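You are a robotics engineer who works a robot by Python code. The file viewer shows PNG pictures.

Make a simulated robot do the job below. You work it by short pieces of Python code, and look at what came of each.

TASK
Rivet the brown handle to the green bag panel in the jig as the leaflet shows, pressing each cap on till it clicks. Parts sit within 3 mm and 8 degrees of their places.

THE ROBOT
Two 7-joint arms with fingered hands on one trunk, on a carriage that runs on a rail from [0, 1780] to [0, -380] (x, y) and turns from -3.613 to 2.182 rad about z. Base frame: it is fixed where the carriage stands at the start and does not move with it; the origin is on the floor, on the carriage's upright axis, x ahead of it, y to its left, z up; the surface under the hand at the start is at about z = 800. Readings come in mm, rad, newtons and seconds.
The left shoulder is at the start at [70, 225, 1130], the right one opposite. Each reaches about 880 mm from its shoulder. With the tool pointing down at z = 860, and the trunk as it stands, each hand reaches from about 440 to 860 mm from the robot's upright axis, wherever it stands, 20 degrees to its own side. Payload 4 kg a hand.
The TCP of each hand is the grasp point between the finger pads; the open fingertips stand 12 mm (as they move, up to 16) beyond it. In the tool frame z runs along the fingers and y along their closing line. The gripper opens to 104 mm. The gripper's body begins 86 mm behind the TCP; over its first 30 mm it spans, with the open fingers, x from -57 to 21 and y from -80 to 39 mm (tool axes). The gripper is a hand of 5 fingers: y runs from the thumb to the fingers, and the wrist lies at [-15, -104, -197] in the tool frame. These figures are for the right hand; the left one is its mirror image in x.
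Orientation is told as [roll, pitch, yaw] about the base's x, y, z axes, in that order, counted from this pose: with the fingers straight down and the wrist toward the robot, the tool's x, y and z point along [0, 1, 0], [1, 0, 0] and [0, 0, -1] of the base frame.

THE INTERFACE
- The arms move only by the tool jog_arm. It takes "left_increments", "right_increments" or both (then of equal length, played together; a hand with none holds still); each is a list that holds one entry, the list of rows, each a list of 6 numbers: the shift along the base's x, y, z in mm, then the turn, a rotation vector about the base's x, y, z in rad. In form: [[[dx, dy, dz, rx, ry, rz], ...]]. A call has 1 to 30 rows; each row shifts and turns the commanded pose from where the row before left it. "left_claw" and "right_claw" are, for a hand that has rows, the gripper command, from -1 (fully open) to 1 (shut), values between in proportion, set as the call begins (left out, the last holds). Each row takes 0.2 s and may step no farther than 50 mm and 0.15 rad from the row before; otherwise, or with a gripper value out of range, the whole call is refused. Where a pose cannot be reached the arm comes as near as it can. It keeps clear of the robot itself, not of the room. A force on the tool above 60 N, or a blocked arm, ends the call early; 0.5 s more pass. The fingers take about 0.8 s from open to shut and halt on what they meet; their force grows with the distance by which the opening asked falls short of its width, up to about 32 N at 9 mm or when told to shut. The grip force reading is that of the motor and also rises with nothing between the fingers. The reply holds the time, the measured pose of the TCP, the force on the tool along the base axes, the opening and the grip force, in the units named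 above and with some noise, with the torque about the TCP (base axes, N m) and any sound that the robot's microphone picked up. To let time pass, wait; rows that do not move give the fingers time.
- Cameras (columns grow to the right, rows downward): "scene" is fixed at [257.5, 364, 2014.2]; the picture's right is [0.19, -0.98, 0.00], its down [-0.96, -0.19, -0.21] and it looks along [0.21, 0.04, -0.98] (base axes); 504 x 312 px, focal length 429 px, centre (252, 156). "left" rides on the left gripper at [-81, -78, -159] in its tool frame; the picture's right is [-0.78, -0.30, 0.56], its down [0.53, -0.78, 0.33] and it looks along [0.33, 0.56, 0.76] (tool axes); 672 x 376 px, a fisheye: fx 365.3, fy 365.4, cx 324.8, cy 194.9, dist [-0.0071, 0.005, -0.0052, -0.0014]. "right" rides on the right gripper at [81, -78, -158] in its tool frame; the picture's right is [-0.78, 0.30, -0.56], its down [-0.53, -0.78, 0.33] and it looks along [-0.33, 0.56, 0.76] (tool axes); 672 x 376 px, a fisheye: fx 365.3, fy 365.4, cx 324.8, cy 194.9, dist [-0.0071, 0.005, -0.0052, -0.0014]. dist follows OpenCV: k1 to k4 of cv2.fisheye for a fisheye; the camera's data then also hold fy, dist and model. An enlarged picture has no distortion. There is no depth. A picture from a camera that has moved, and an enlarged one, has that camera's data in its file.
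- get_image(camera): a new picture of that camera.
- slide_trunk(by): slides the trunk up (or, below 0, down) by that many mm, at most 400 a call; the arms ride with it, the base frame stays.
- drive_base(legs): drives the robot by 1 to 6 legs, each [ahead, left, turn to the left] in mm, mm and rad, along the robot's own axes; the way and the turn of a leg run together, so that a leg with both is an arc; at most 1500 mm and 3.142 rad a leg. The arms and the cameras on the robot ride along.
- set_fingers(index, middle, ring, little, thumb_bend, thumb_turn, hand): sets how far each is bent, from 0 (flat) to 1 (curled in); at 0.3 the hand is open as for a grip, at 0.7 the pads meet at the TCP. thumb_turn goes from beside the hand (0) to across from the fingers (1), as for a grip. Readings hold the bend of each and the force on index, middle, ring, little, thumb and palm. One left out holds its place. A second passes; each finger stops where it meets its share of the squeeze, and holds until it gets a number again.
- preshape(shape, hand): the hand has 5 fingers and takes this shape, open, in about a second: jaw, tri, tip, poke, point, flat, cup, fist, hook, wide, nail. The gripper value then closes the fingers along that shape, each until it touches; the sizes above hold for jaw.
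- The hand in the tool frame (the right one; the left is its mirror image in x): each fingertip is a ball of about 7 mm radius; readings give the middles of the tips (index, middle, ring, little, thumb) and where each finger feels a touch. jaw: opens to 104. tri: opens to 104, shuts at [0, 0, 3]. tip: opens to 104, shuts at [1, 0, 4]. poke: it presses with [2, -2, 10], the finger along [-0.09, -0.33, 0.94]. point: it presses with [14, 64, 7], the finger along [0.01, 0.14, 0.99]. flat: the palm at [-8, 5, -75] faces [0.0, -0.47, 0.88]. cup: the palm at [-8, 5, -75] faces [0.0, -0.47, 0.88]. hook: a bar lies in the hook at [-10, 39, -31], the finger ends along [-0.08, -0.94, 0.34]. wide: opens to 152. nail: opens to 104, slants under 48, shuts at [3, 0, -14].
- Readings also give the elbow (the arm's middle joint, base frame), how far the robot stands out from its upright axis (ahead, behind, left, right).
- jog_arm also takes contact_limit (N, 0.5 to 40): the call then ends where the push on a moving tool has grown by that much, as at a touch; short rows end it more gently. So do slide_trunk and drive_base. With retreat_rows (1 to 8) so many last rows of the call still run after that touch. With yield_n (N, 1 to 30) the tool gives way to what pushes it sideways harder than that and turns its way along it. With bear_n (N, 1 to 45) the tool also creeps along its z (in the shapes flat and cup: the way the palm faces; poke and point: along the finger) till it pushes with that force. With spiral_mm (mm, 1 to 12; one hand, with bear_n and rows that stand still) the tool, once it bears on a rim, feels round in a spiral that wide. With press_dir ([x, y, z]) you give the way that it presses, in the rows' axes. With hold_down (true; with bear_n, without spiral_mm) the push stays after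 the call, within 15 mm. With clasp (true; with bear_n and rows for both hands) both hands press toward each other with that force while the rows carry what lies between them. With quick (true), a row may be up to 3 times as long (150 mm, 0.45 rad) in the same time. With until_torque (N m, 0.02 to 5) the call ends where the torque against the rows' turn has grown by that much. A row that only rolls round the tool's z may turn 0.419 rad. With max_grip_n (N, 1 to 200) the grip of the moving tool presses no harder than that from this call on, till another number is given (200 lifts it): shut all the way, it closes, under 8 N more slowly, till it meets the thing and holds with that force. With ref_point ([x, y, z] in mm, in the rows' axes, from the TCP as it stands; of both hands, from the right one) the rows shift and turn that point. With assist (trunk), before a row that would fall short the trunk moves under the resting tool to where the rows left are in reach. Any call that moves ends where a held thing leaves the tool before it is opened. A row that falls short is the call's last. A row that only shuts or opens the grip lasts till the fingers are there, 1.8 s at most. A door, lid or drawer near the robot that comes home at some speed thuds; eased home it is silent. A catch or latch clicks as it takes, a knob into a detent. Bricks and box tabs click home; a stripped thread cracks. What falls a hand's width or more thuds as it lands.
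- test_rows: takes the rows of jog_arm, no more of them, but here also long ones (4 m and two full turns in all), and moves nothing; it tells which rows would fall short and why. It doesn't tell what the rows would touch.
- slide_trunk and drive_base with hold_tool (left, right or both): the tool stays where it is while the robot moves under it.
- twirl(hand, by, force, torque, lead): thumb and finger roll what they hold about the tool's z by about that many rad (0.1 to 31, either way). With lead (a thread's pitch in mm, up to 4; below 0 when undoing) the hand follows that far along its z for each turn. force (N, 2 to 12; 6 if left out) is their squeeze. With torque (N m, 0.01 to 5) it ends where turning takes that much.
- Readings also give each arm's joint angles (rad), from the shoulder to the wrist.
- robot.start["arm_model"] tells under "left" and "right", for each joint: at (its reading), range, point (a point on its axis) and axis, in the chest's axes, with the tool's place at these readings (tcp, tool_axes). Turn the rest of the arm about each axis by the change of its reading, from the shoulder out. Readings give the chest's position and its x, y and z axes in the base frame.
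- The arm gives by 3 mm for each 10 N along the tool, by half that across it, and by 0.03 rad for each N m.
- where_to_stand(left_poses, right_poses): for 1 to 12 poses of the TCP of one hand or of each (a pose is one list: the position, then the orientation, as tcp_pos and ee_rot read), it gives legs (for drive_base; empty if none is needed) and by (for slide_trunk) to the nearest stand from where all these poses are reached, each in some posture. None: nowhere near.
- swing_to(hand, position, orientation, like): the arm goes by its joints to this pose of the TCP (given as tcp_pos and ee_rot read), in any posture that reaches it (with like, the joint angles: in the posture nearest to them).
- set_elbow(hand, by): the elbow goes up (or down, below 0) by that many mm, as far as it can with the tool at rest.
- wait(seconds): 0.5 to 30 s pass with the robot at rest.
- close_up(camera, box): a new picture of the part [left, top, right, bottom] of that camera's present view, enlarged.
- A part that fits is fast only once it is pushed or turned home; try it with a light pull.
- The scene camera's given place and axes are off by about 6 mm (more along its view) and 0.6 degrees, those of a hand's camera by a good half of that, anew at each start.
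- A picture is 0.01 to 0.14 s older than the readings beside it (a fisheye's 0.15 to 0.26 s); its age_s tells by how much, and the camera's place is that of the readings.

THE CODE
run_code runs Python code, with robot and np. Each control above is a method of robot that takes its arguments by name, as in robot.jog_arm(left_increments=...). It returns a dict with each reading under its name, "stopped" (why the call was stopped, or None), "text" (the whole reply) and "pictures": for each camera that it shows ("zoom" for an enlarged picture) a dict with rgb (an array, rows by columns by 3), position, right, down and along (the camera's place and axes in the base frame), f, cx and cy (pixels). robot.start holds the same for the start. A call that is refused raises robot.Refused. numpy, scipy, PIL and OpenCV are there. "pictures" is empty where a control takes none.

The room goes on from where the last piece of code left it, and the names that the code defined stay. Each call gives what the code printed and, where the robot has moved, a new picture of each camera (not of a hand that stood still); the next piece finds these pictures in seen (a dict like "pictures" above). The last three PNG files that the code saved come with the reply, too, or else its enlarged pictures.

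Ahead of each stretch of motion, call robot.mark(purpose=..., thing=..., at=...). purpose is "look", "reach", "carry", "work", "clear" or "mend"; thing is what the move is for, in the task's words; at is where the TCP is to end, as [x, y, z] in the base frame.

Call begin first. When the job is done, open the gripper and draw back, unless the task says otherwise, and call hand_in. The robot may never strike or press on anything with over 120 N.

Request:
begin()

```text
The code runs in /workdir/runs/start0.
time_s: 0.0
left_tcp_pos: [456.6, 449.4, 1215.9]
left_ee_rot: [0.001, 0.0, -0.001]
left_force: [-0.3, 1.0, -1.1]
left_torque: [-0.04, -0.03, 0.0]
left_width: 103.9
left_grasp_force: 0.1
left_shape: jaw
left_bend: [0.3, 0.3, 0.3, 0.3, 0.3, 0.97]
left_finger forces: [0.0, 0.1, 0.1, 0.0, 0.0, 0.0]
left_fingertips: [[-5.9, 57.6, 2.7], [11.0, 59.8, 4.1], [28.2, 59.9, 0.2], [42.9, 58.0, -18.9], [0.3, -59.2, 2.0]]
left_joint angles: [0.138, 2.004, 0.358, 1.702, 1.927, -1.346, 0.274]
left_elbow: [68.1, 530.4, 1280.4]
right_tcp_pos: [516.5, 57.8, 1126.6]
right_ee_rot: [0.0, 0.0, 0.002]
right_force: [0.4, 0.3, -0.3]
right_torque: [0.04, -0.01, -0.06]
right_width: 103.9
right_grasp_force: 0.0
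right_shape: jaw
right_bend: [0.3, 0.3, 0.3, 0.3, 0.3, 0.97]
right_finger forces: [0.1, 0.0, 0.0, 0.0, 0.0, 0.1]
right_fingertips: [[5.8, 58.0, 3.4], [-11.1, 58.7, 2.9], [-27.9, 59.7, 0.6], [-42.5, 57.3, -19.1], [0.3, -58.4, 2.2]]
right_joint angles: [1.831, 0.161, -1.279, 1.655, -1.943, 1.813, -1.751]
right_elbow: [400.5, -261.7, 1220.5]
trunk travel left (down, up): [-625.0, 315.0]
robot x, y, heading: [1.5, 1.7, -0.001]
stands out: [594.0, 228.0, 2000.0, 600.0]
chest position: [1.3, 0.5, 1130.0]
chest axes: [[1.0, 0.0, 0.0], [0.0, 1.0, 0.0], [0.0, 0.0, 1.0]]
at 0 s; pictures: scene, right, left
```

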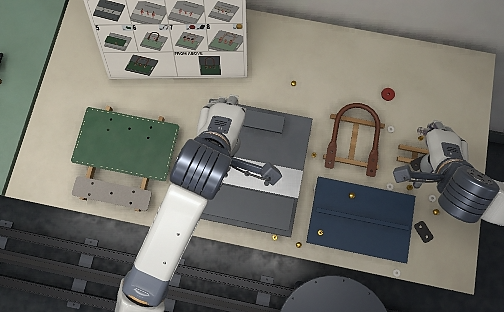

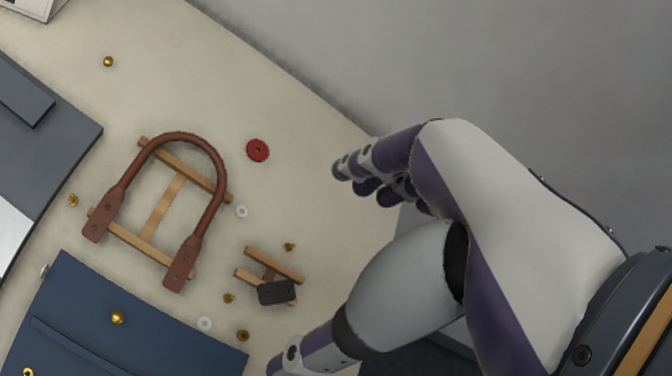

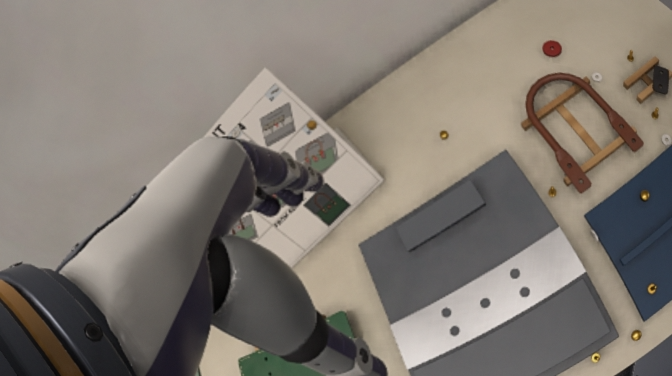

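```python
import numpy as np, cv2
from PIL import Image
print(robot.start.keys())
r=robot.close_up(camera="scene",box=[80,0,260,90])
print(r['text'])
z=r['pictures']['zoom']; print({k:(v if k!='rgb' else v.shape) for k,v in z.items()})
Image.fromarray(z['rgb']).save('leaf.png')
```

```text
dict_keys(['stopped', 'text', 'time_s', 'left_tcp_pos', 'left_ee_rot', 'left_force', 'left_torque', 'left_width', 'left_grasp_force', 'left_shape', 'left_bend', 'left_finger forces', 'left_fingertips', 'left_joint angles', 'left_elbow', 'right_tcp_pos', 'right_ee_rot', 'right_force', 'right_torque', 'right_width', 'right_grasp_force', 'right_shape', 'right_bend', 'right_finger forces', 'right_fingertips', 'right_joint angles', 'right_elbow', 'trunk travel left (down, up)', 'robot x, y, heading', 'stands out', 'chest position', 'chest axes', 'pictures', 'arm_model'])
2.80 times; it has an f, cx and cy of its own
{'position': array([ 257.5,  364. , 2014.2]), 'right': array([ 0.1943, -0.9809,  0.    ]), 'down': array([-0.9589, -0.1899, -0.211 ]), 'along': array([ 0.207 ,  0.041 , -0.9775]), 'f': 1200.1, 'cx': 481.6, 'cy': 436.8, 'age_s': 0.113, 'rgb': (312, 504, 3)}
at 0 s; pictures: leaf.png
```

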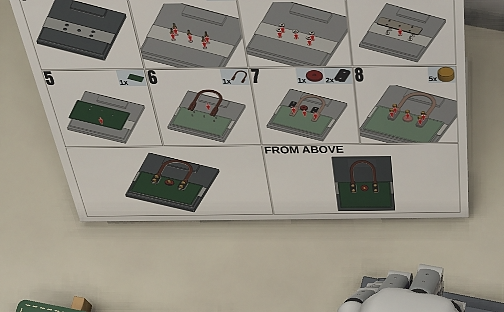

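```python
def cu(cam,box,name,scale=2):
    r=robot.close_up(camera=cam,box=box)
    z=r['pictures']['zoom']
    im=Image.fromarray(z['rgb'])
    if scale!=1: im=im.resize((int(im.width*scale),int(im.height*scale)),Image.LANCZOS)
    im.save(name)
    return z
a=cu('scene',[88,0,172,52],'a.png')
b=cu('scene',[166,0,250,52],'b.png')
c=cu('left',[190,60,400,280],'c.png')
```

```text
at 0 s; pictures: a.png, b.png, c.png
```

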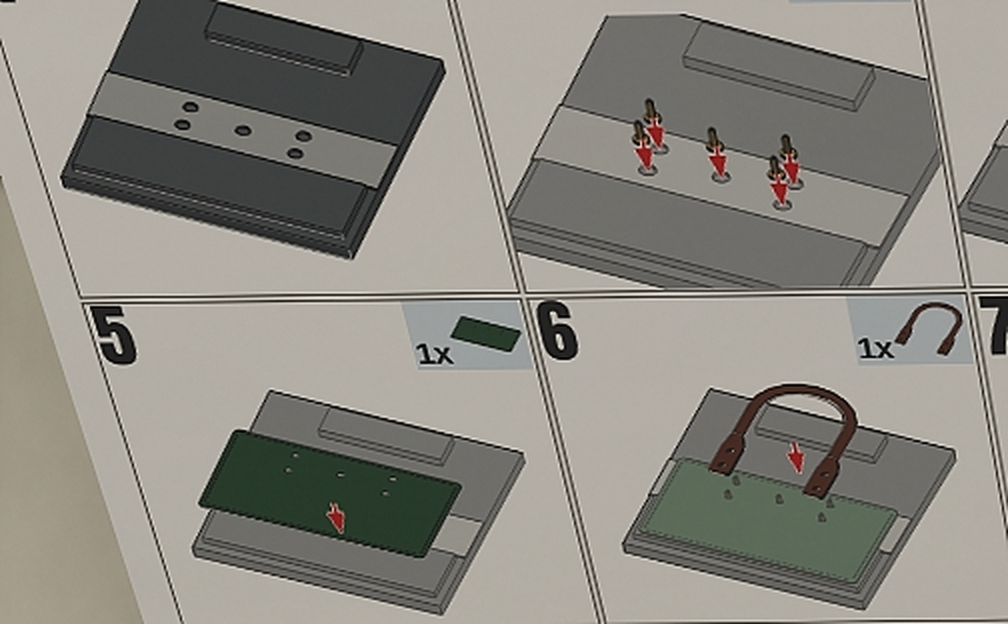

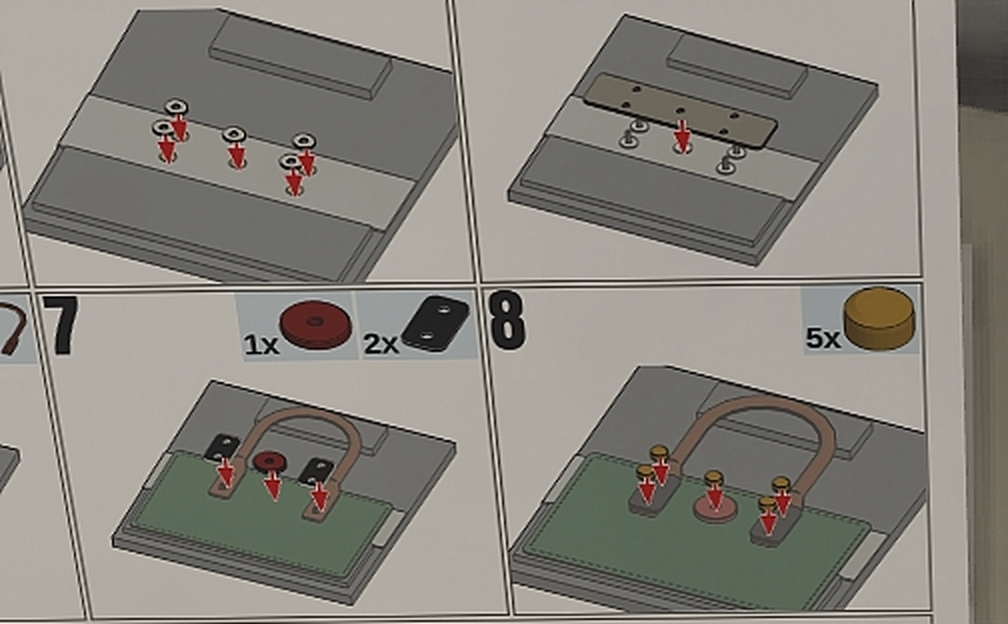

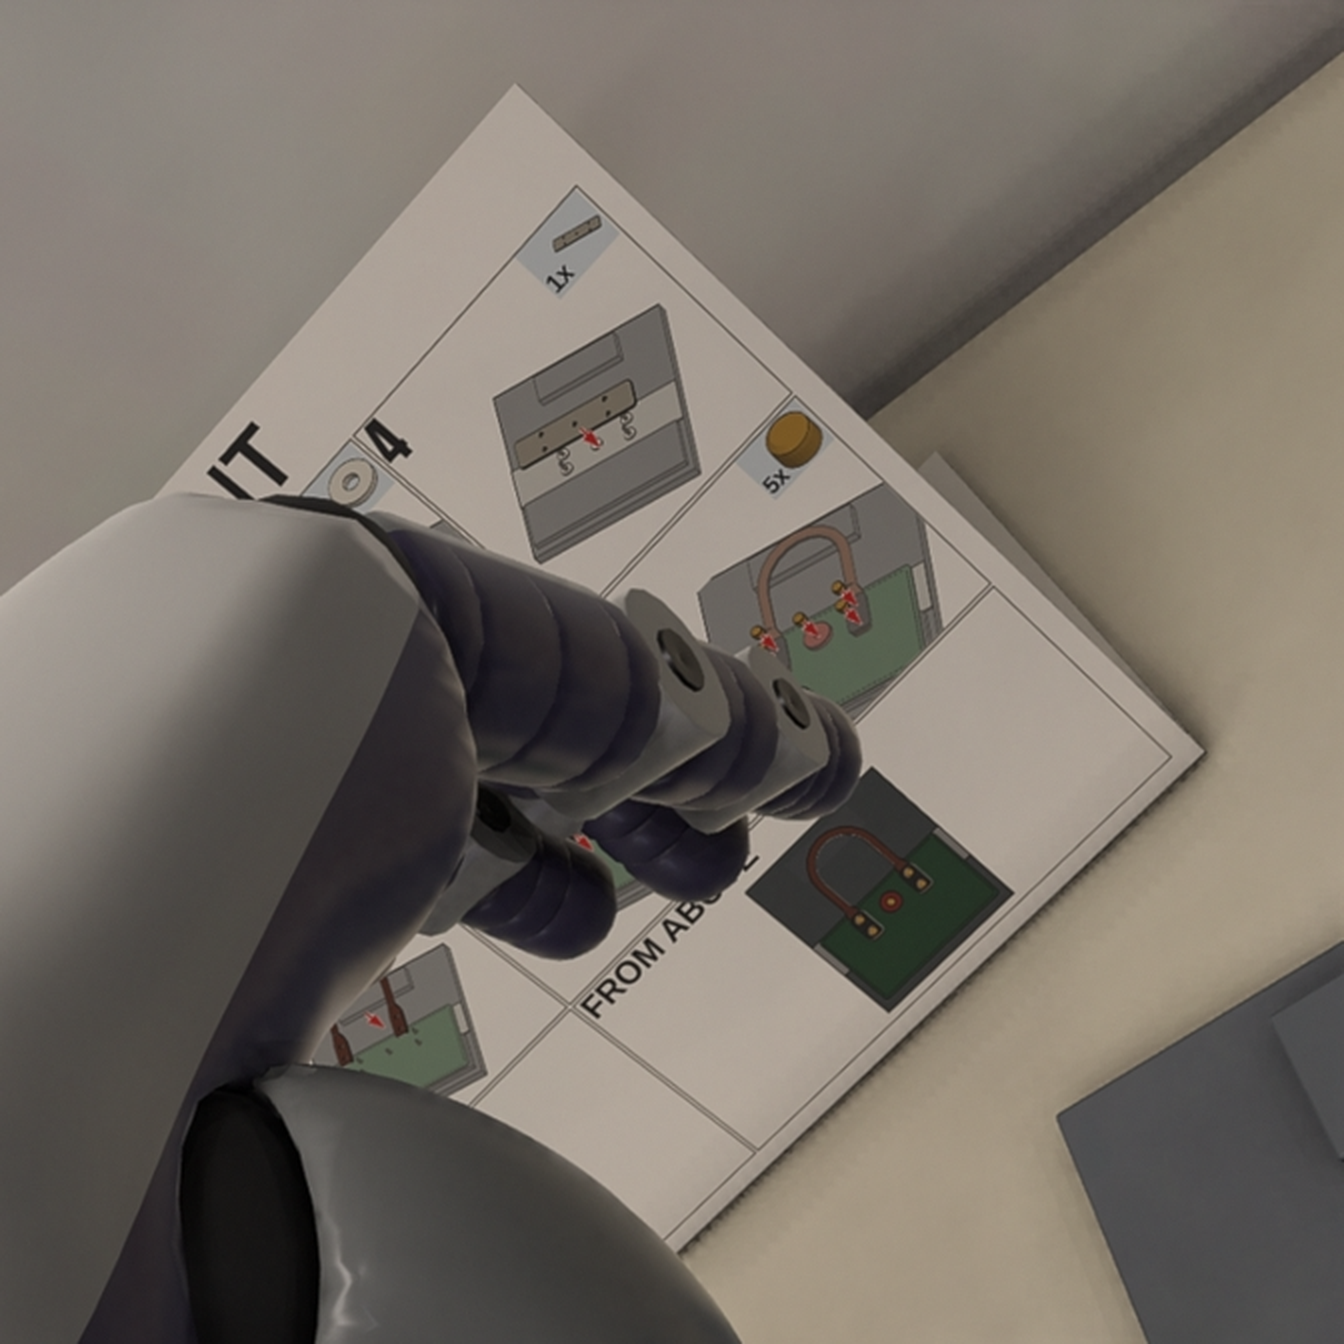

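```python
a=cu('scene',[60,90,200,220],'a.png')
b=cu('scene',[290,70,460,190],'b.png')
c=cu('scene',[260,170,460,290],'c.png')
```

```text
at 0 s; pictures: a.png, b.png, c.png
```

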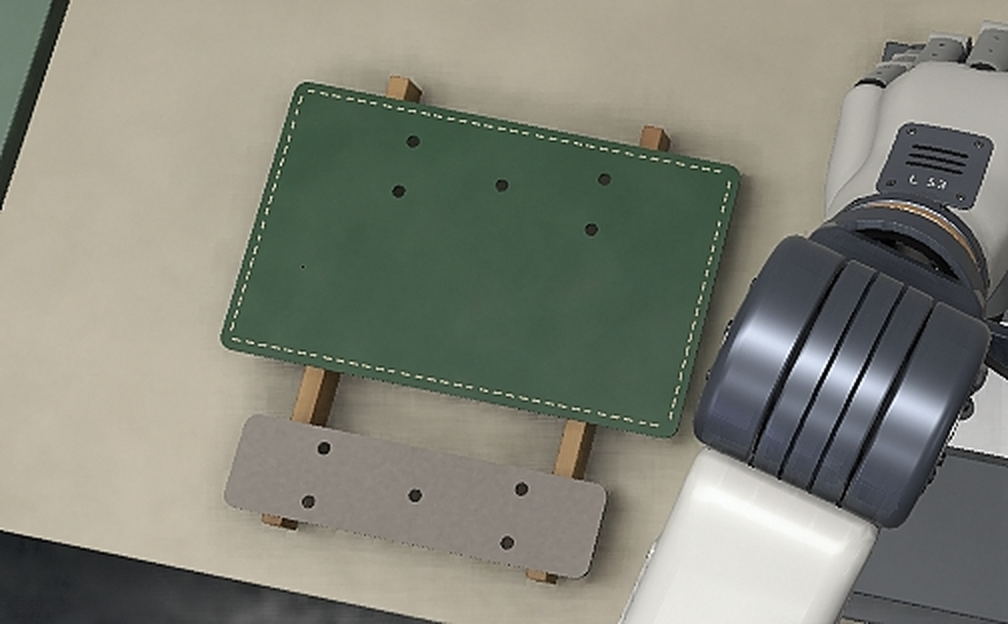

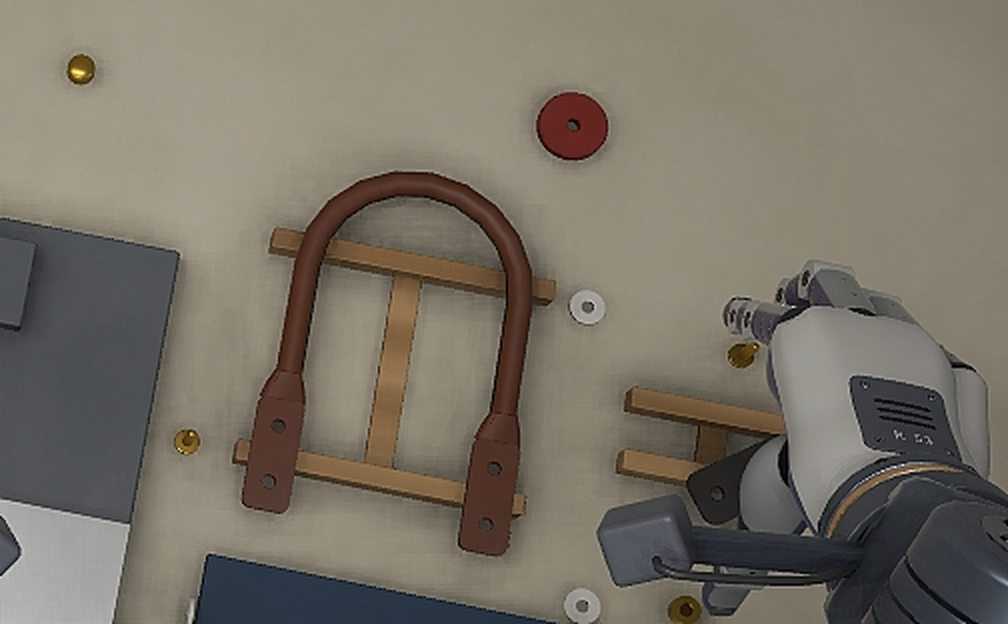

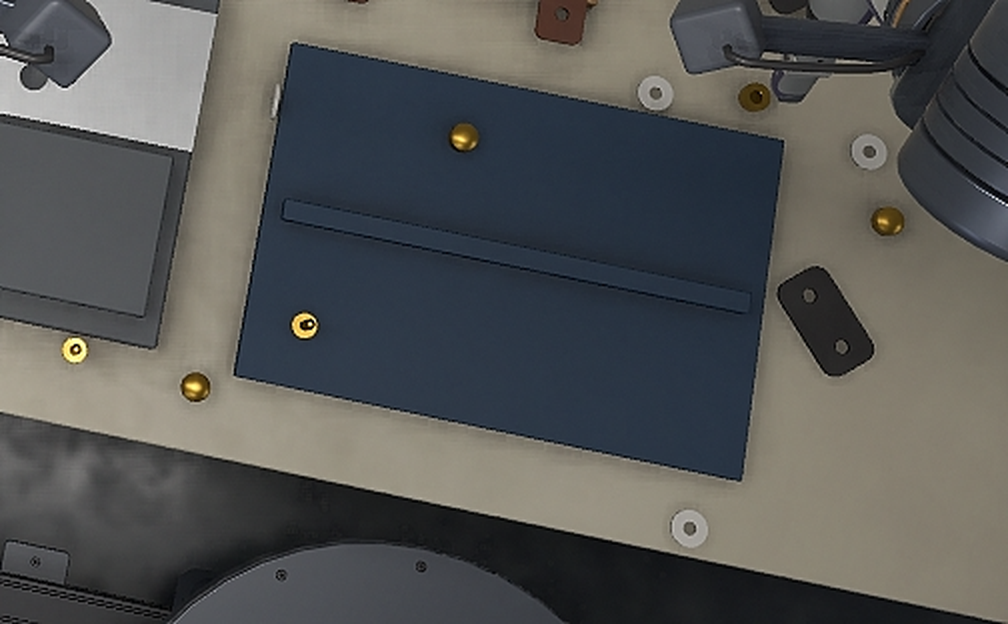

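```python
a=cu('right',[150,180,330,360],'a.png')
b=cu('right',[0,170,180,376],'b.png')
c=cu('left',[500,170,672,376],'c.png')
```

```text
at 0 s; pictures: a.png, b.png, c.png
```

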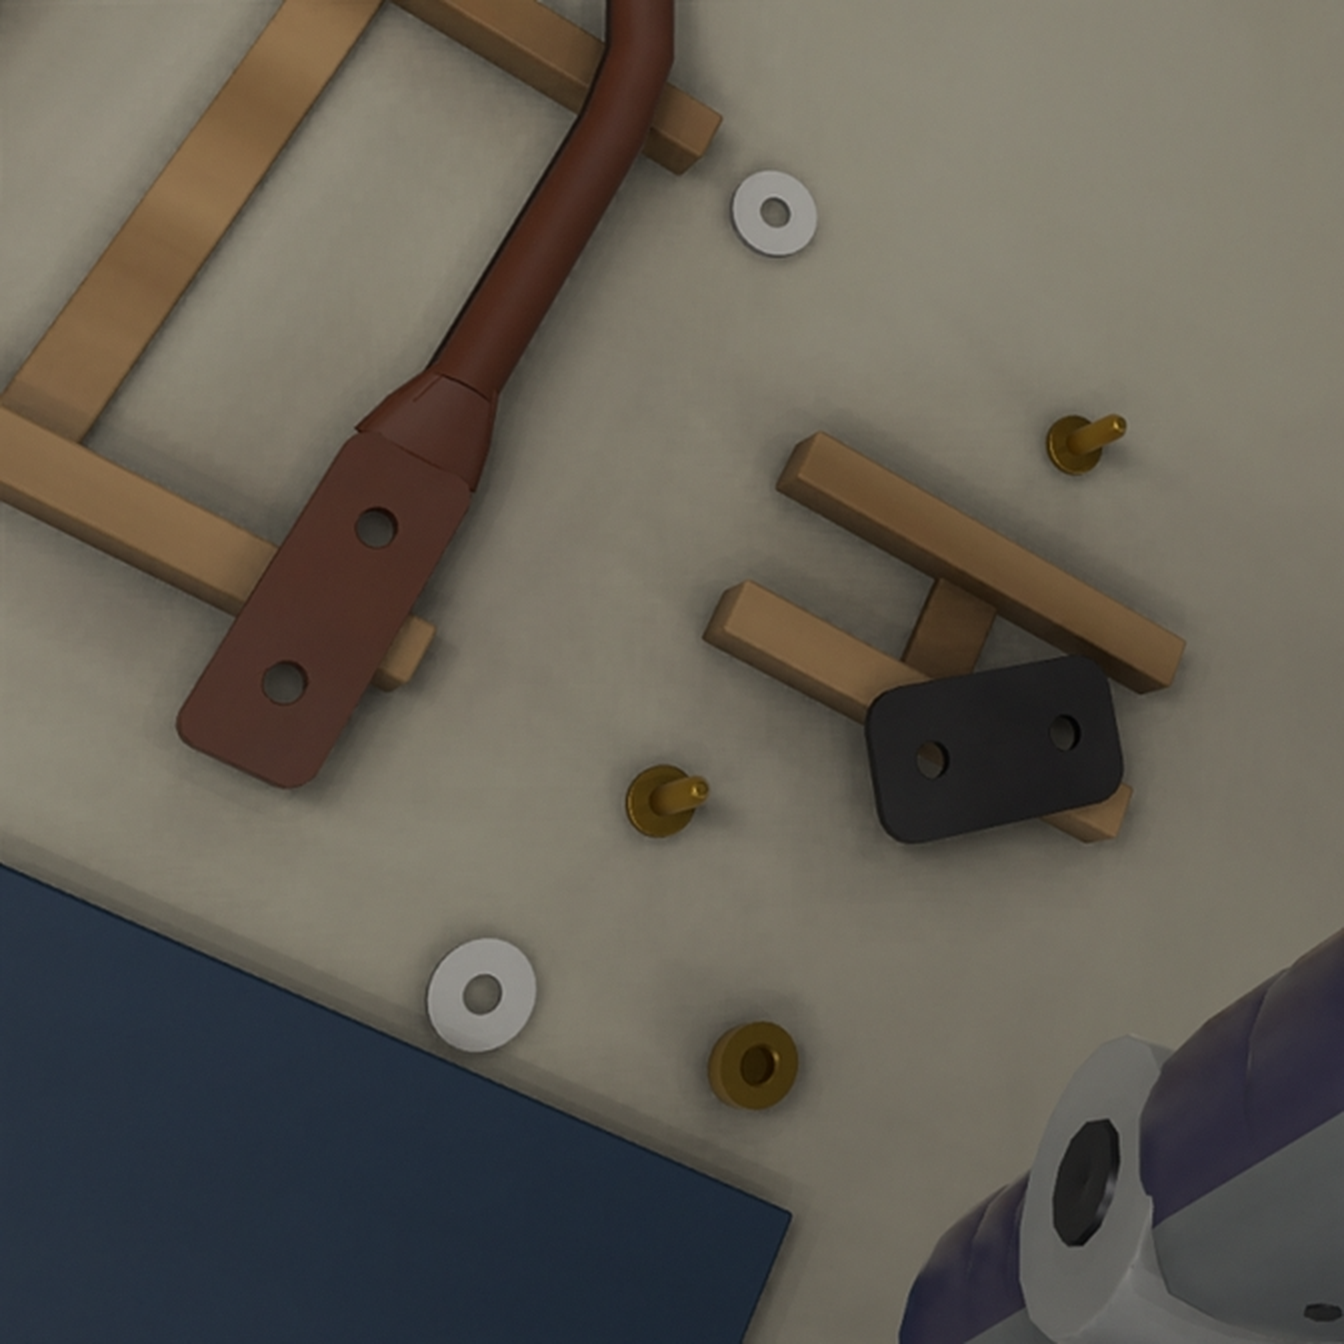

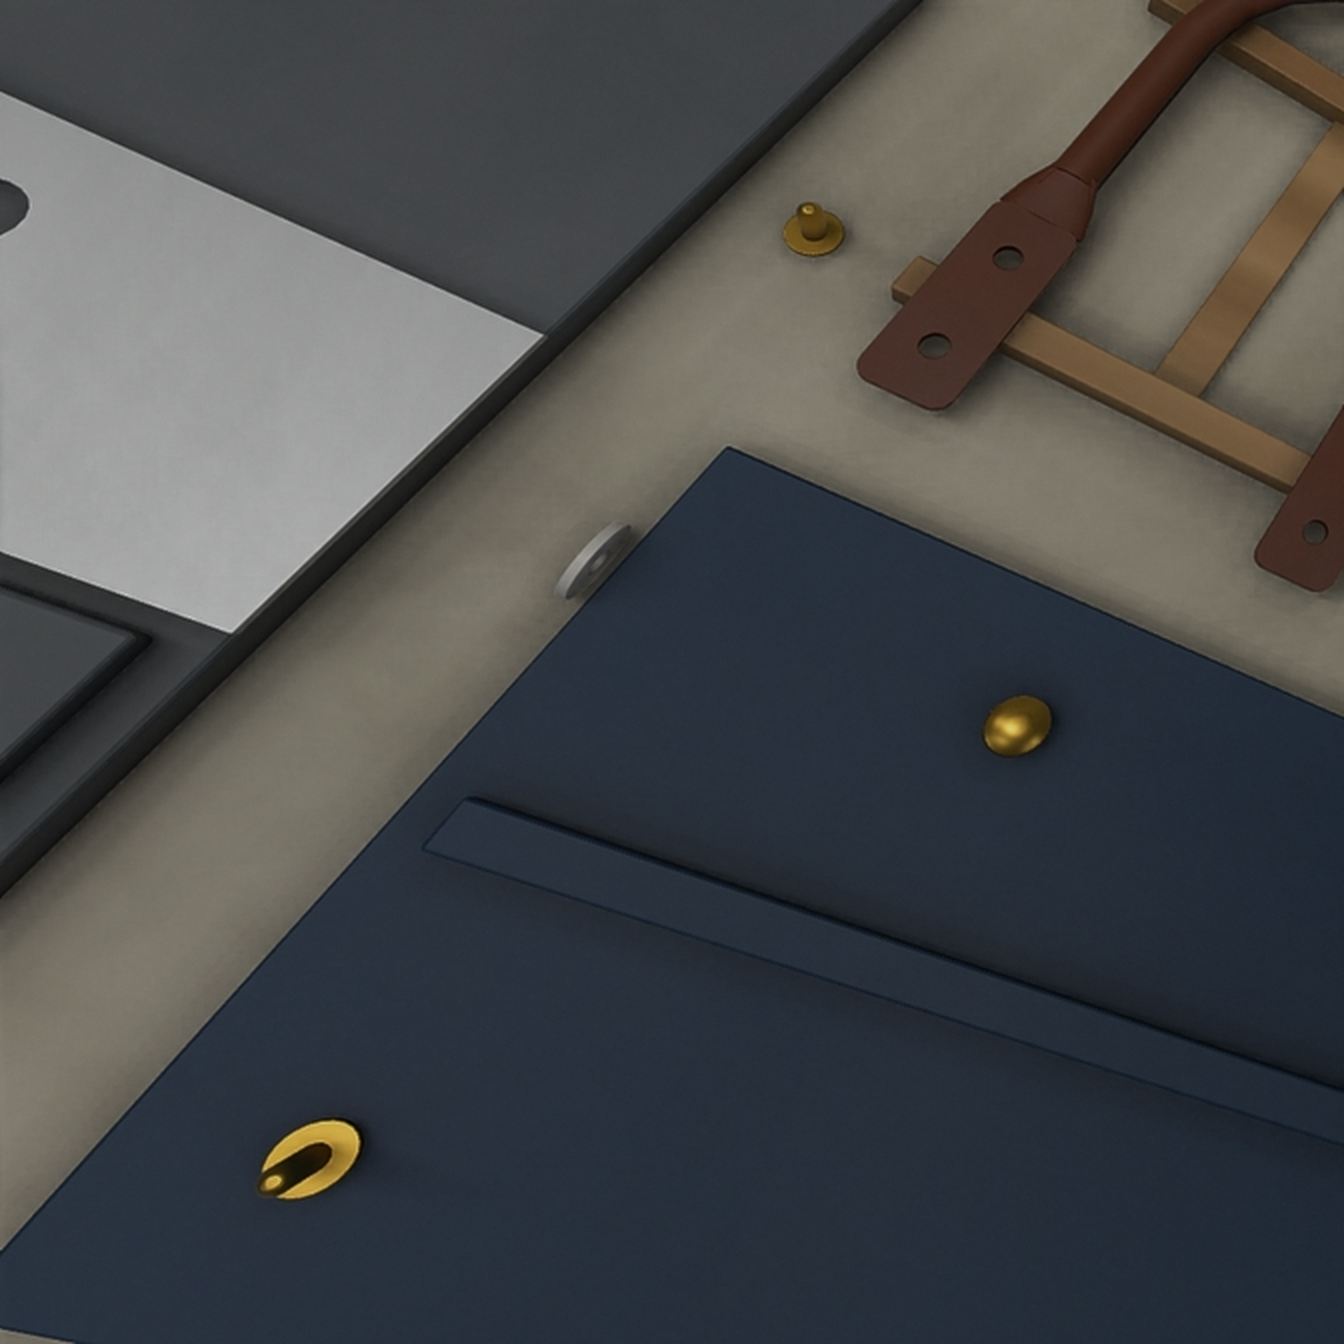

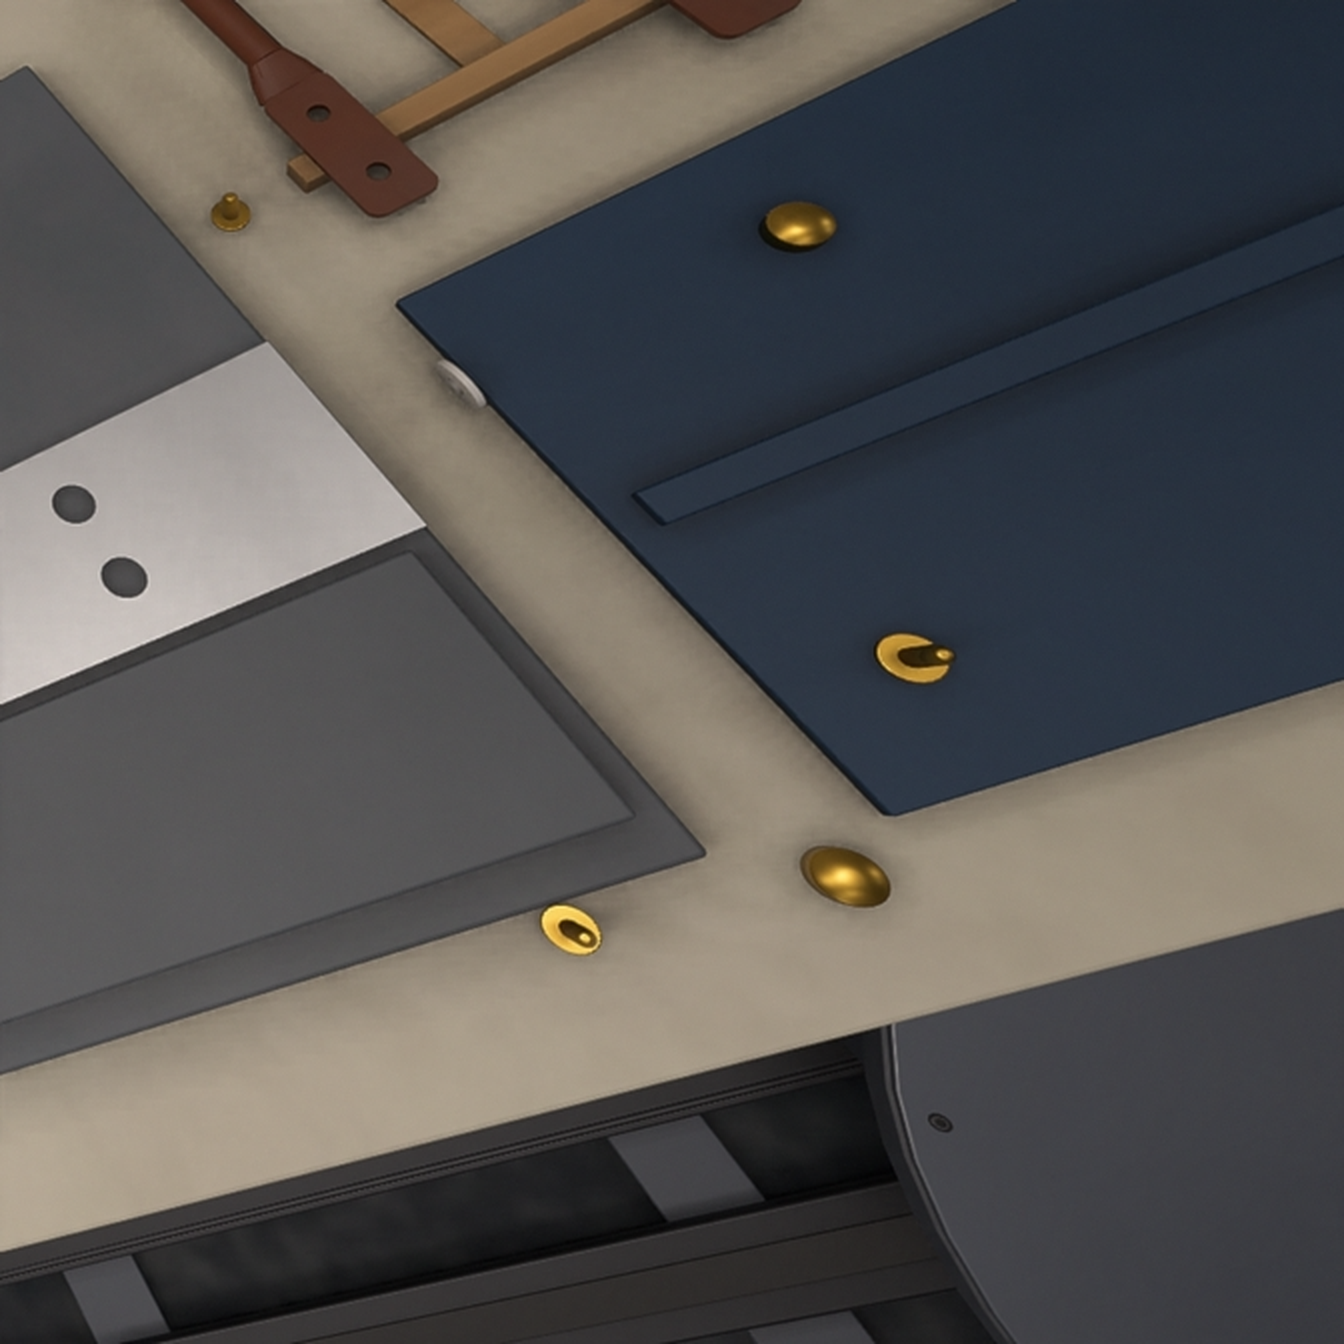

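```python
import time, pickle
from scipy.spatial.transform import Rotation as Rot
from scipy.optimize import least_squares
for k,p in robot.start['pictures'].items():
    print(k,{kk:(v if kk!='rgb' else v.shape) for kk,v in p.items()})
print(robot.start['arm_model'])
def ray(p,u,v):
    x=(u-p['cx'])/p['f']; y=(v-p['cy'])/p.get('fy',p['f'])
    if p.get('model')=='fisheye' or ('dist' in p and p['dist'] is not None and len(p['dist'])==4):
        td=np.hypot(x,y); k=p['dist']; t=td
        for i in range(20):
            t=td/(1+k[0]*t**2+k[1]*t**4+k[2]*t**6+k[3]*t**8)
        s=np.tan(t)/td if td>1e-9 else 1
        x*=s;y*=s
    d=np.array(p['right'])*x+np.array(p['down'])*y+np.array(p['along'])
    return np.array(p['position'],float),d/np.linalg.norm(d)
def onz(p,u,v,z):
    o,d=ray(p,u,v); return o+d*(z-o[2])/d[2]
def proj(p,X):
    X=np.array(X,float)-np.array(p['position'])
    x=X@np.array(p['right']);y=X@np.array(p['down']);z=X@np.array(p['along'])
    x=x/z;y=y/z
    if 'dist' in p and p['dist'] is not None and len(p['dist'])==4:
        r=np.hypot(x,y);t=np.arctan(r);k=p['dist']
        s=t*(1+k[0]*t**2+k[1]*t**4+k[2]*t**6+k[3]*t**8)/np.maximum(r,1e-9)
        x=x*s;y=y*s
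    return np.stack([p['cx']+p['f']*x,p['cy']+p.get('fy',p['f'])*y],-1)
def tri(rays):
    A=np.zeros((3,3));b=np.zeros(3)
    for o,d in rays:
        M=np.eye(3)-np.outer(d,d);A+=M;b+=M@o
    X=np.linalg.solve(A,b)
    return X,[round(float(np.linalg.norm(np.cross(X-o,d))),2) for o,d in rays]
np.set_printoptions(precision=2,suppress=True,linewidth=160)
S=robot.start['pictures']['scene'];RR=robot.start['pictures']['right'];LL=robot.start['pictures']['left']
for n,(u,v) in dict(P1=(321,154),P2=(415,136),P4=(320,232),P5=(275,238),W1=(389,128),W2=(390,187),W3=(432,198),W4=(397,273),W5=(315,189),C1=(293,83),C2=(352,196),C3=(298,245),C4=(436,212),C5=(409,188),plate=(424,231),disc=(388,94),panel=(128,145),strip=(117,193),tabledge=(250,252),leafL=(105,78),leafR=(247,78)).items():
    print(n,onz(S,u,v,800))
print(tri([ray(S,388,94),ray(RR,257,150),ray(LL,552,48)]))
print(tri([ray(S,293,83),ray(RR,107,61),ray(LL,444,134)]))
print({k:(v if k!='rgb' else v.shape) for k,v in a.items()})
```

```text
scene {'position': array([ 257.5,  364. , 2014.2]), 'right': array([ 0.1943, -0.9809,  0.    ]), 'down': array([-0.9589, -0.1899, -0.211 ]), 'along': array([ 0.207 ,  0.041 , -0.9775]), 'f': 428.6, 'cx': 252.0, 'cy': 156.0, 'age_s': 0.113, 'rgb': (312, 504, 3)}
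right {'position': array([ 439.1,  140.9, 1283.7]), 'right': array([ 0.2945, -0.7764,  0.5571]), 'down': array([-0.7769, -0.5339, -0.3335]), 'along': array([ 0.5564, -0.3346, -0.7606]), 'f': 365.3, 'cx': 324.8, 'cy': 194.9, 'fy': 365.4, 'dist': array([-0.0071,  0.005 , -0.0052, -0.0014]), 'model': 'fisheye', 'age_s': 0.158, 'rgb': (376, 672, 3)}
left {'position': array([ 377.9,  367.8, 1373.9]), 'right': array([-0.295 , -0.7751, -0.5587]), 'down': array([-0.7766,  0.5352, -0.3325]), 'along': array([ 0.5567,  0.3358, -0.7598]), 'f': 365.3, 'cx': 324.8, 'cy': 194.9, 'fy': 365.4, 'dist': array([-0.0071,  0.005 , -0.0052, -0.0014]), 'model': 'fisheye', 'age_s': 0.197, 'rgb': (376, 672, 3)}
{'left': {'at': [0.13771, 2.00277, 0.35814, 1.70082, 1.92649, -1.34565, 0.27402], 'range': [[-1.15192, 2.96706], [-0.40143, 2.56563], [-2.56563, 2.56563], [0.03491, 2.51327], [-2.86234, 2.86234], [-2.00713, 2.00713], [-3.00197, 3.00197]], 'point': [[70.0, 155.0, 0.0], [70.0, 225.0, 0.0], [64.1, 317.6, 42.3], [68.1, 530.8, 149.9], [159.8, 521.5, 198.8], [352.1, 464.2, 282.9], [385.2, 464.2, 239.0]], 'axis': [[0.0, -1.0, 0.0], [0.9905, 0.0, 0.1373], [0.0575, -0.9081, -0.4147], [0.464, 0.3921, -0.7943], [-0.8839, 0.2634, -0.3864], [-0.2156, -0.9628, -0.1629], [-0.6018, -0.0003, 0.7986]], 'slides': [False, False, False, False, False, False, False], 'tcp': [456.6, 449.2, 85.7], 'tool_axes': [[-0.0005, 1.0, 0.0001], [1.0, 0.0005, 0.0], [0.0, 0.0001, -1.0]]}, 'right': {'at': [1.83015, 0.16092, -1.27863, 1.6551, -1.94308, 1.8127, -1.74969], 'range': [[-1.15192, 2.96706], [-0.40143, 2.56563], [-2.56563, 2.56563], [0.03491, 2.51327], [-2.86234, 2.86234], [-2.00713, 2.00713], [-3.00197, 3.00197]], 'point': [[70.0, -155.0, 0.0], [70.0, -225.0, 0.0], [167.3, -241.4, 25.8], [395.8, -260.6, 92.5], [414.3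, -164.4, 128.3], [413.0, 43.5, 192.5], [446.1, 43.5, 148.6]], 'axis': [[0.0, -1.0, 0.0], [0.2565, 0.0, -0.9665], [0.954, -0.1603, 0.2532], [-0.2903, -0.2842, 0.9138], [-0.0061, 0.9554, 0.2953], [-0.7858, 0.178, -0.5923], [0.6019, -0.0001, -0.7985]], 'slides': [False, False, False, False, False, False, False], 'tcp': [517.5, 58.5, -4.7], 'tool_axes': [[0.0001, 1.0, 0.0], [1.0, -0.0001, 0.0001], [0.0001, 0.0, -1.0]]}}
P1 [559.34 219.73 800.  ]
P2 [666.11 -41.53 800.  ]
P4 [338.6  186.58 800.  ]
P5 [298.02 306.78 800.  ]
W1 [675.48  36.25 800.  ]
W2 [502.36  11.07 800.  ]
W3 [ 494.26 -109.87  800.  ]
W4 [270.37 -37.98 800.  ]
W5 [455.11 220.06 800.  ]
C1 [759.02 337.58 800.  ]
C2 [455.78 113.68 800.  ]
C3 [291.66 240.7  800.  ]
C4 [ 456.98 -125.17  800.  ]
C5 [510.03 -42.45 800.  ]
plate [397.75 -97.86 800.  ]
disc [779.82  52.71 800.  ]
panel [476.58 775.77 800.  ]
strip [334.35 770.76 800.  ]
tabledge [247.21 367.6  800.  ]
leafL [664.6  896.67 800.  ]
leafR [747.84 476.49 800.  ]
(array([780.68,  65.37, 803.86]), [11.82, 7.52, 7.43])
(array([745.36, 346.46, 827.69]), [8.51, 2.81, 8.67])
{'position': array([ 439.1,  140.9, 1283.7]), 'right': array([ 0.29, -0.78,  0.56]), 'down': array([-0.78, -0.53, -0.33]), 'along': array([ 0.56, -0.33, -0.76]), 'f': 1159.7, 'cx': 654.2, 'cy': 52.7, 'age_s': 0.158, 'rgb': (672, 672, 3)}
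at 0 s; pictures: none, as the robot has not moved
```

```python
r=robot.get_image(camera='right'); print(r.keys()); print(r['text'])
ps=[]
for i in range(6):
    r=robot.get_image(camera='right'); p=r['pictures']['right']; ps.append(np.r_[p['position'],np.array(p['along'])*1000,np.array(p['right'])*1000])
print(np.array(ps))
r=robot.close_up(camera='right',box=[200,100,312,212]); print(r.keys(), r['text'], r['pictures']['zoom']['position'])
import os; print(os.listdir('.'))
```

```text
dict_keys(['stopped', 'text', 'taken', 'pictures'])
taken
[[ 439.1  140.9 1283.7  556.4 -334.6 -760.6  294.5 -776.4  557.1]
 [ 439.1  140.9 1283.7  556.4 -334.6 -760.6  294.5 -776.4  557.1]
 [ 439.1  140.9 1283.7  556.4 -334.6 -760.6  294.5 -776.4  557.1]
 [ 439.1  140.9 1283.7  556.4 -334.6 -760.6  294.5 -776.4  557.1]
 [ 439.1  140.9 1283.7  556.4 -334.6 -760.6  294.5 -776.4  557.1]
 [ 439.1  140.9 1283.7  556.4 -334.6 -760.6  294.5 -776.4  557.1]]
dict_keys(['stopped', 'text', '5.59 times; it has an f, cx and cy of its own', 'pictures']) 5.59 times; it has an f, cx and cy of its own [ 439.1  140.9 1283.7]
['now.json', '.link', 'leaf.png', '.new', 'a.png', '.mark', 'c.png', '.shown', 'printed.txt', 'pics', 'b.png']
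at 0 s; pictures: 019_zoom.png
```

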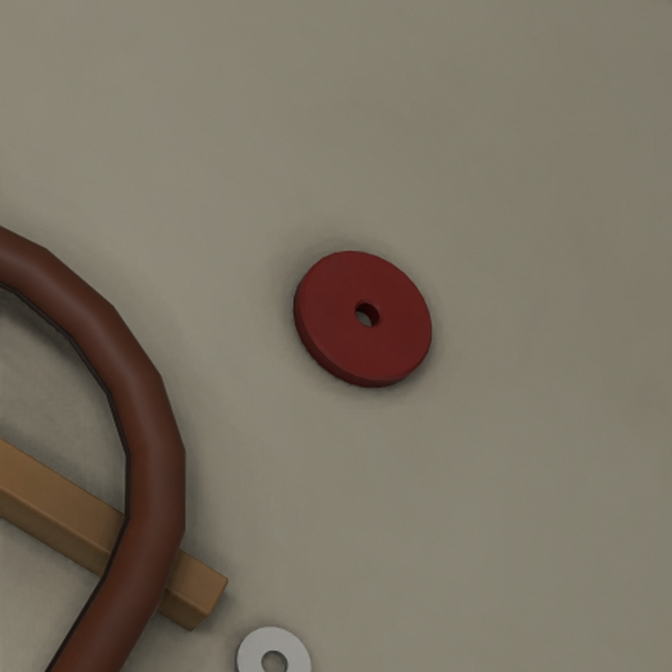

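```python
CUR={}  # latest base picture per camera
for k in ('scene','left','right'): CUR[k]=robot.start['pictures'][k]
def look(cam,X,half_mm=25,minpx=None):
    p=CUR[cam]; H,W=p['rgb'].shape[:2]
    uv=proj(p,X); d=np.linalg.norm(np.array(X)-p['position'])
    h=max(half_mm/d*p['f'],(56 if cam!='scene' else 26) if minpx is None else minpx)
    hw=h if cam!='scene' else h*504/312
    h=min(h,H/2); hw=min(hw,W/2)
    u=np.clip(uv[0],hw,W-hw); v=np.clip(uv[1],h,H-h)
    r=robot.close_up(camera=cam,box=[int(round(u-hw)),int(round(v-h)),int(round(u+hw)),int(round(v+h))])
    z=dict(r['pictures']['zoom']); z['cam']=cam
    return z
PO=0.5 # pixel-centre offset: array index = coordinate - PO
def samp(p,X):
    uv=proj(p,X).astype(np.float32)-PO
    return cv2.remap(p['rgb'],uv[...,0],uv[...,1],cv2.INTER_CUBIC,borderMode=cv2.BORDER_CONSTANT)
def ortho(p,X0,half=20,n=300):
    # picture up = +x, picture right = -y
    t=(np.arange(n)+.5)/n*2*half-half
    a,b=np.meshgrid(t,t)
    X=np.stack([X0[0]-b,X0[1]-a,np.full_like(a,X0[2])],-1)
    return samp(p,X)
def sheet(ims,name,cols=4,labels=None):
    h=max(i.shape[0] for i in ims);w=max(i.shape[1] for i in ims)
    rows=(len(ims)+cols-1)//cols
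    out=np.zeros((rows*h,cols*w,3),np.uint8)
    for k,i in enumerate(ims):
        i=np.ascontiguousarray(i).copy()
        if labels: cv2.putText(i,str(labels[k]),(4,16),cv2.FONT_HERSHEY_SIMPLEX,0.5,(255,255,0),1,cv2.LINE_AA)
        out[k//cols*h:k//cols*h+i.shape[0],k%cols*w:k%cols*w+i.shape[1]]=i
    Image.fromarray(out).save(name)
Rpx=dict(P1=(73,200),P2=(289,247),P3=(228,298),P4=(28,372),W1=(241,211),W2=(205,324),W5=(45,270),C1=(107,61),C2=(117,318),C5=(243,336),disc=(257,150),plate1=(276,292))
G={k:onz(RR,*v,802) for k,v in Rpx.items()}
ims=[];lab=[]
Z0={}
for k in G:
    print(k,G[k])
    z=look('right',G[k]); Z0['right',k]=z
    uv=proj(z,G[k]); u,v=int(uv[0]),int(uv[1])
    pad=cv2.copyMakeBorder(z['rgb'],200,200,200,200,cv2.BORDER_CONSTANT)
    s=80 if k not in('plate1','disc') else 160
    ims.append(cv2.resize(pad[v+200-s:v+200+s,u+200-s:u+200+s],(320,320),interpolation=cv2.INTER_CUBIC));lab.append(k)
sheet(ims,'a.png',4,lab)
```

```text
P1 [556.72 258.26 802.  ]
P2 [670.71 -45.71 802.  ]
P3 [554.38   9.73 802.  ]
P4 [335.68 203.83 802.  ]
W1 [679.83  46.73 802.  ]
W2 [506.86  24.45 802.  ]
W5 [459.74 240.88 802.  ]
C1 [765.96 359.89 802.  ]
C2 [457.91 131.23 802.  ]
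C5 [515.34 -31.34 802.  ]
disc [788.59  70.01 802.  ]
plate1 [596.22 -53.05 802.  ]
at 0 s; pictures: a.png
```

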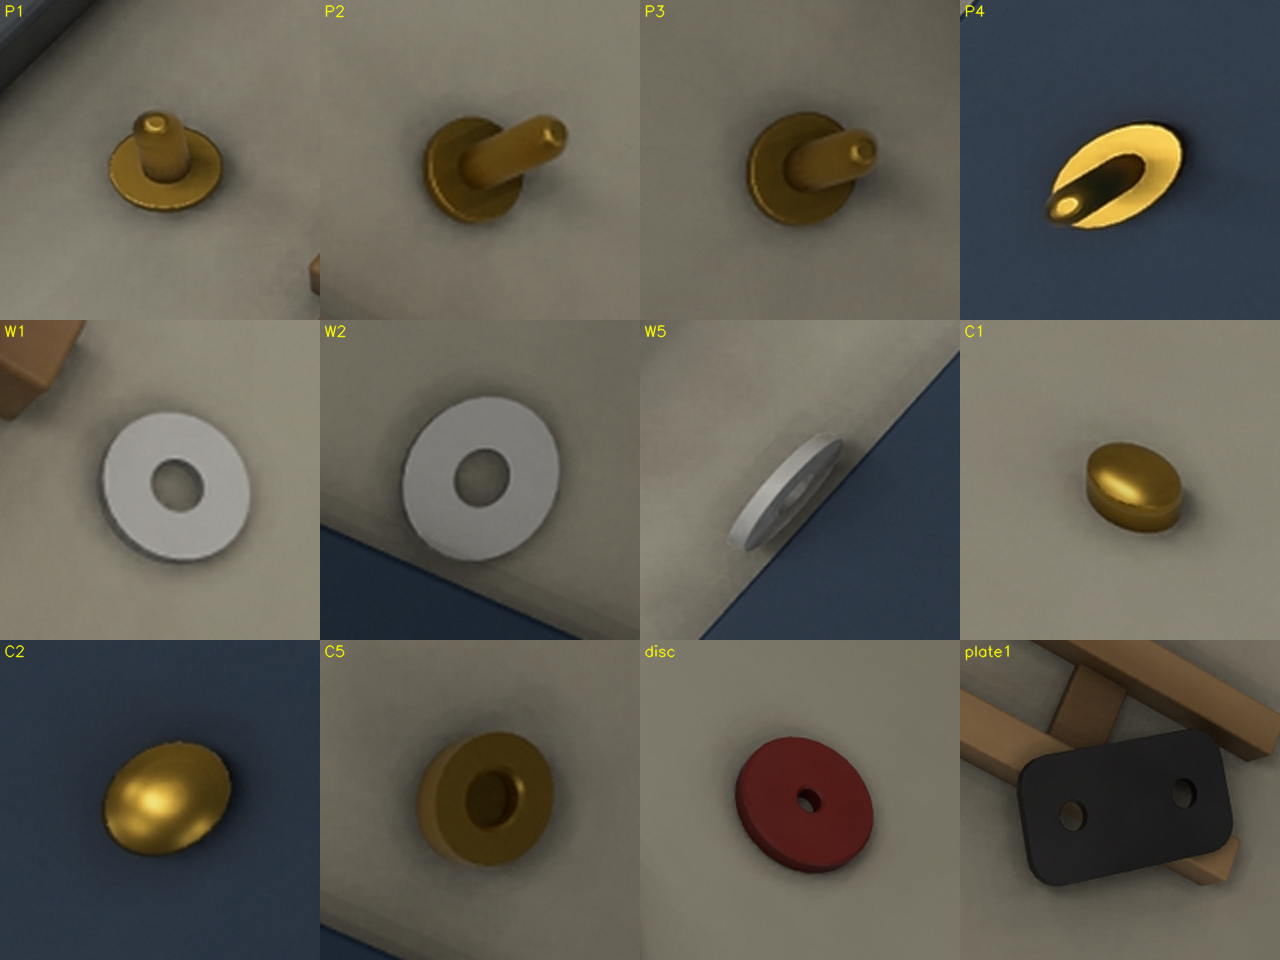

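```python
from scipy.ndimage import gaussian_filter1d
def fitcirc(p,X0,r0,dr=1.5,side='out',iters=4,angs=None,fixr=False,n=90,nrm=None):
    """fit circle on the horizontal plane through X0. side: 'out' -> reference colour is outside (hole), 'in' -> inside (outer rim)"""
    c=np.array(X0,float); r=r0
    if nrm is None: e1=np.array([1.,0,0]);e2=np.array([0,1.,0])
    else:
        nrm=np.array(nrm,float)/np.linalg.norm(nrm); e1=np.cross([0,1,0] if abs(nrm[1])<.9 else [1,0,0],nrm);e1/=np.linalg.norm(e1);e2=np.cross(nrm,e1)
    th=np.linspace(0,2*np.pi,n,endpoint=False) if angs is None else np.radians(np.linspace(angs[0],angs[1],n))
    for it in range(iters):
        d=dr if it<2 else max(dr*0.6,0.6)
        rs=np.linspace(max(r-d,0.2),r+d,61)
        X=c+(np.cos(th)[:,None,None]*e1+np.sin(th)[:,None,None]*e2)*rs[None,:,None]
        im=samp(p,X).astype(float)
        im=gaussian_filter1d(im,1.5,axis=1,mode='nearest')
        g=np.linalg.norm(np.gradient(im,axis=1),axis=2); g[:,:3]=0; g[:,-3:]=0
        idx=[]
        for row in g:
            m=row.max(); pk=[i for i in range(1,60) if row[i]>=row[i-1] and row[i]>=row[i+1] and row[i]>0.4*m] or [30]
            idx.append(pk[-1] if side=='out' else pk[0] if side=='in' else int(row.argmax()))
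        re=rs[idx]; pts=np.c_[np.cos(th)*re,np.sin(th)*re]
        f=lambda q:np.hypot(pts[:,0]-q[0],pts[:,1]-q[1])-(r0 if fixr else q[2])
        s=least_squares(f,[0,0,r],loss='cauchy',f_scale=0.12)
        P3=c+pts[:,:1]*e1+pts[:,1:]*e2
        c=c+s.x[0]*e1+s.x[1]*e2; r=r0 if fixr else s.x[2]
    res=np.abs(f(s.x))
    return dict(c=c,r=r,inl=float((res<0.2).mean()),pts=P3,e=(e1,e2))
def showfit(p,F,half=None,n=240):
    half=half or F['r']*1.5+2
    im=ortho(p,F['c'],half,n).copy()
    s=n/(2*half)
    for q in F['pts']:
        u=n/2-(q[1]-F['c'][1])*s; v=n/2-(q[0]-F['c'][0])*s
        cv2.circle(im,(int(u),int(v)),1,(0,255,0),-1)
    cv2.circle(im,(int(n/2*16-8),int(n/2*16-8)),int(F['r']*s*16),(255,0,0),1,cv2.LINE_AA,4)
    return im
Lpx=dict(P1=(552,191),C1=(444,134),disc=(552,48),W1=(597,77),P2=(630,55),P3=(655,114),W2=(667,139),C2=(644,196),P4=(652,288),P5=(595,357),C3=(636,335),W5=(595,237),
 J1=(446,312),J2=(455,331),J3=(485,303),J4=(515,273),J5=(525,292))
for k,v in Lpx.items(): print(k,onz(LL,*v,802))
# overview orthos
ims=[ortho(p,[520,230,802],380,660) for p in (S,LL,RR)]
sheet(ims,'a.png',3)
```

```text
P1 [552.88 255.05 802.  ]
C1 [756.77 353.17 802.  ]
disc [777.6   72.53 802.  ]
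W1 [671.18  50.63 802.  ]
P2 [666.22 -41.71 802.  ]
P3 [549.92  13.4  802.  ]
W2 [503.44  28.15 802.  ]
C2 [456.68 129.95 802.  ]
P4 [335.68 197.8  802.  ]
P5 [298.47 321.7  802.  ]
C3 [291.31 252.37 802.  ]
W5 [452.62 237.06 802.  ]
J1 [474.99 497.29 802.  ]
J2 [440.62 496.53 802.  ]
J3 [457.67 435.38 802.  ]
J4 [474.77 373.13 802.  ]
J5 [441.06 373.1  802.  ]
at 0 s; pictures: a.png
```

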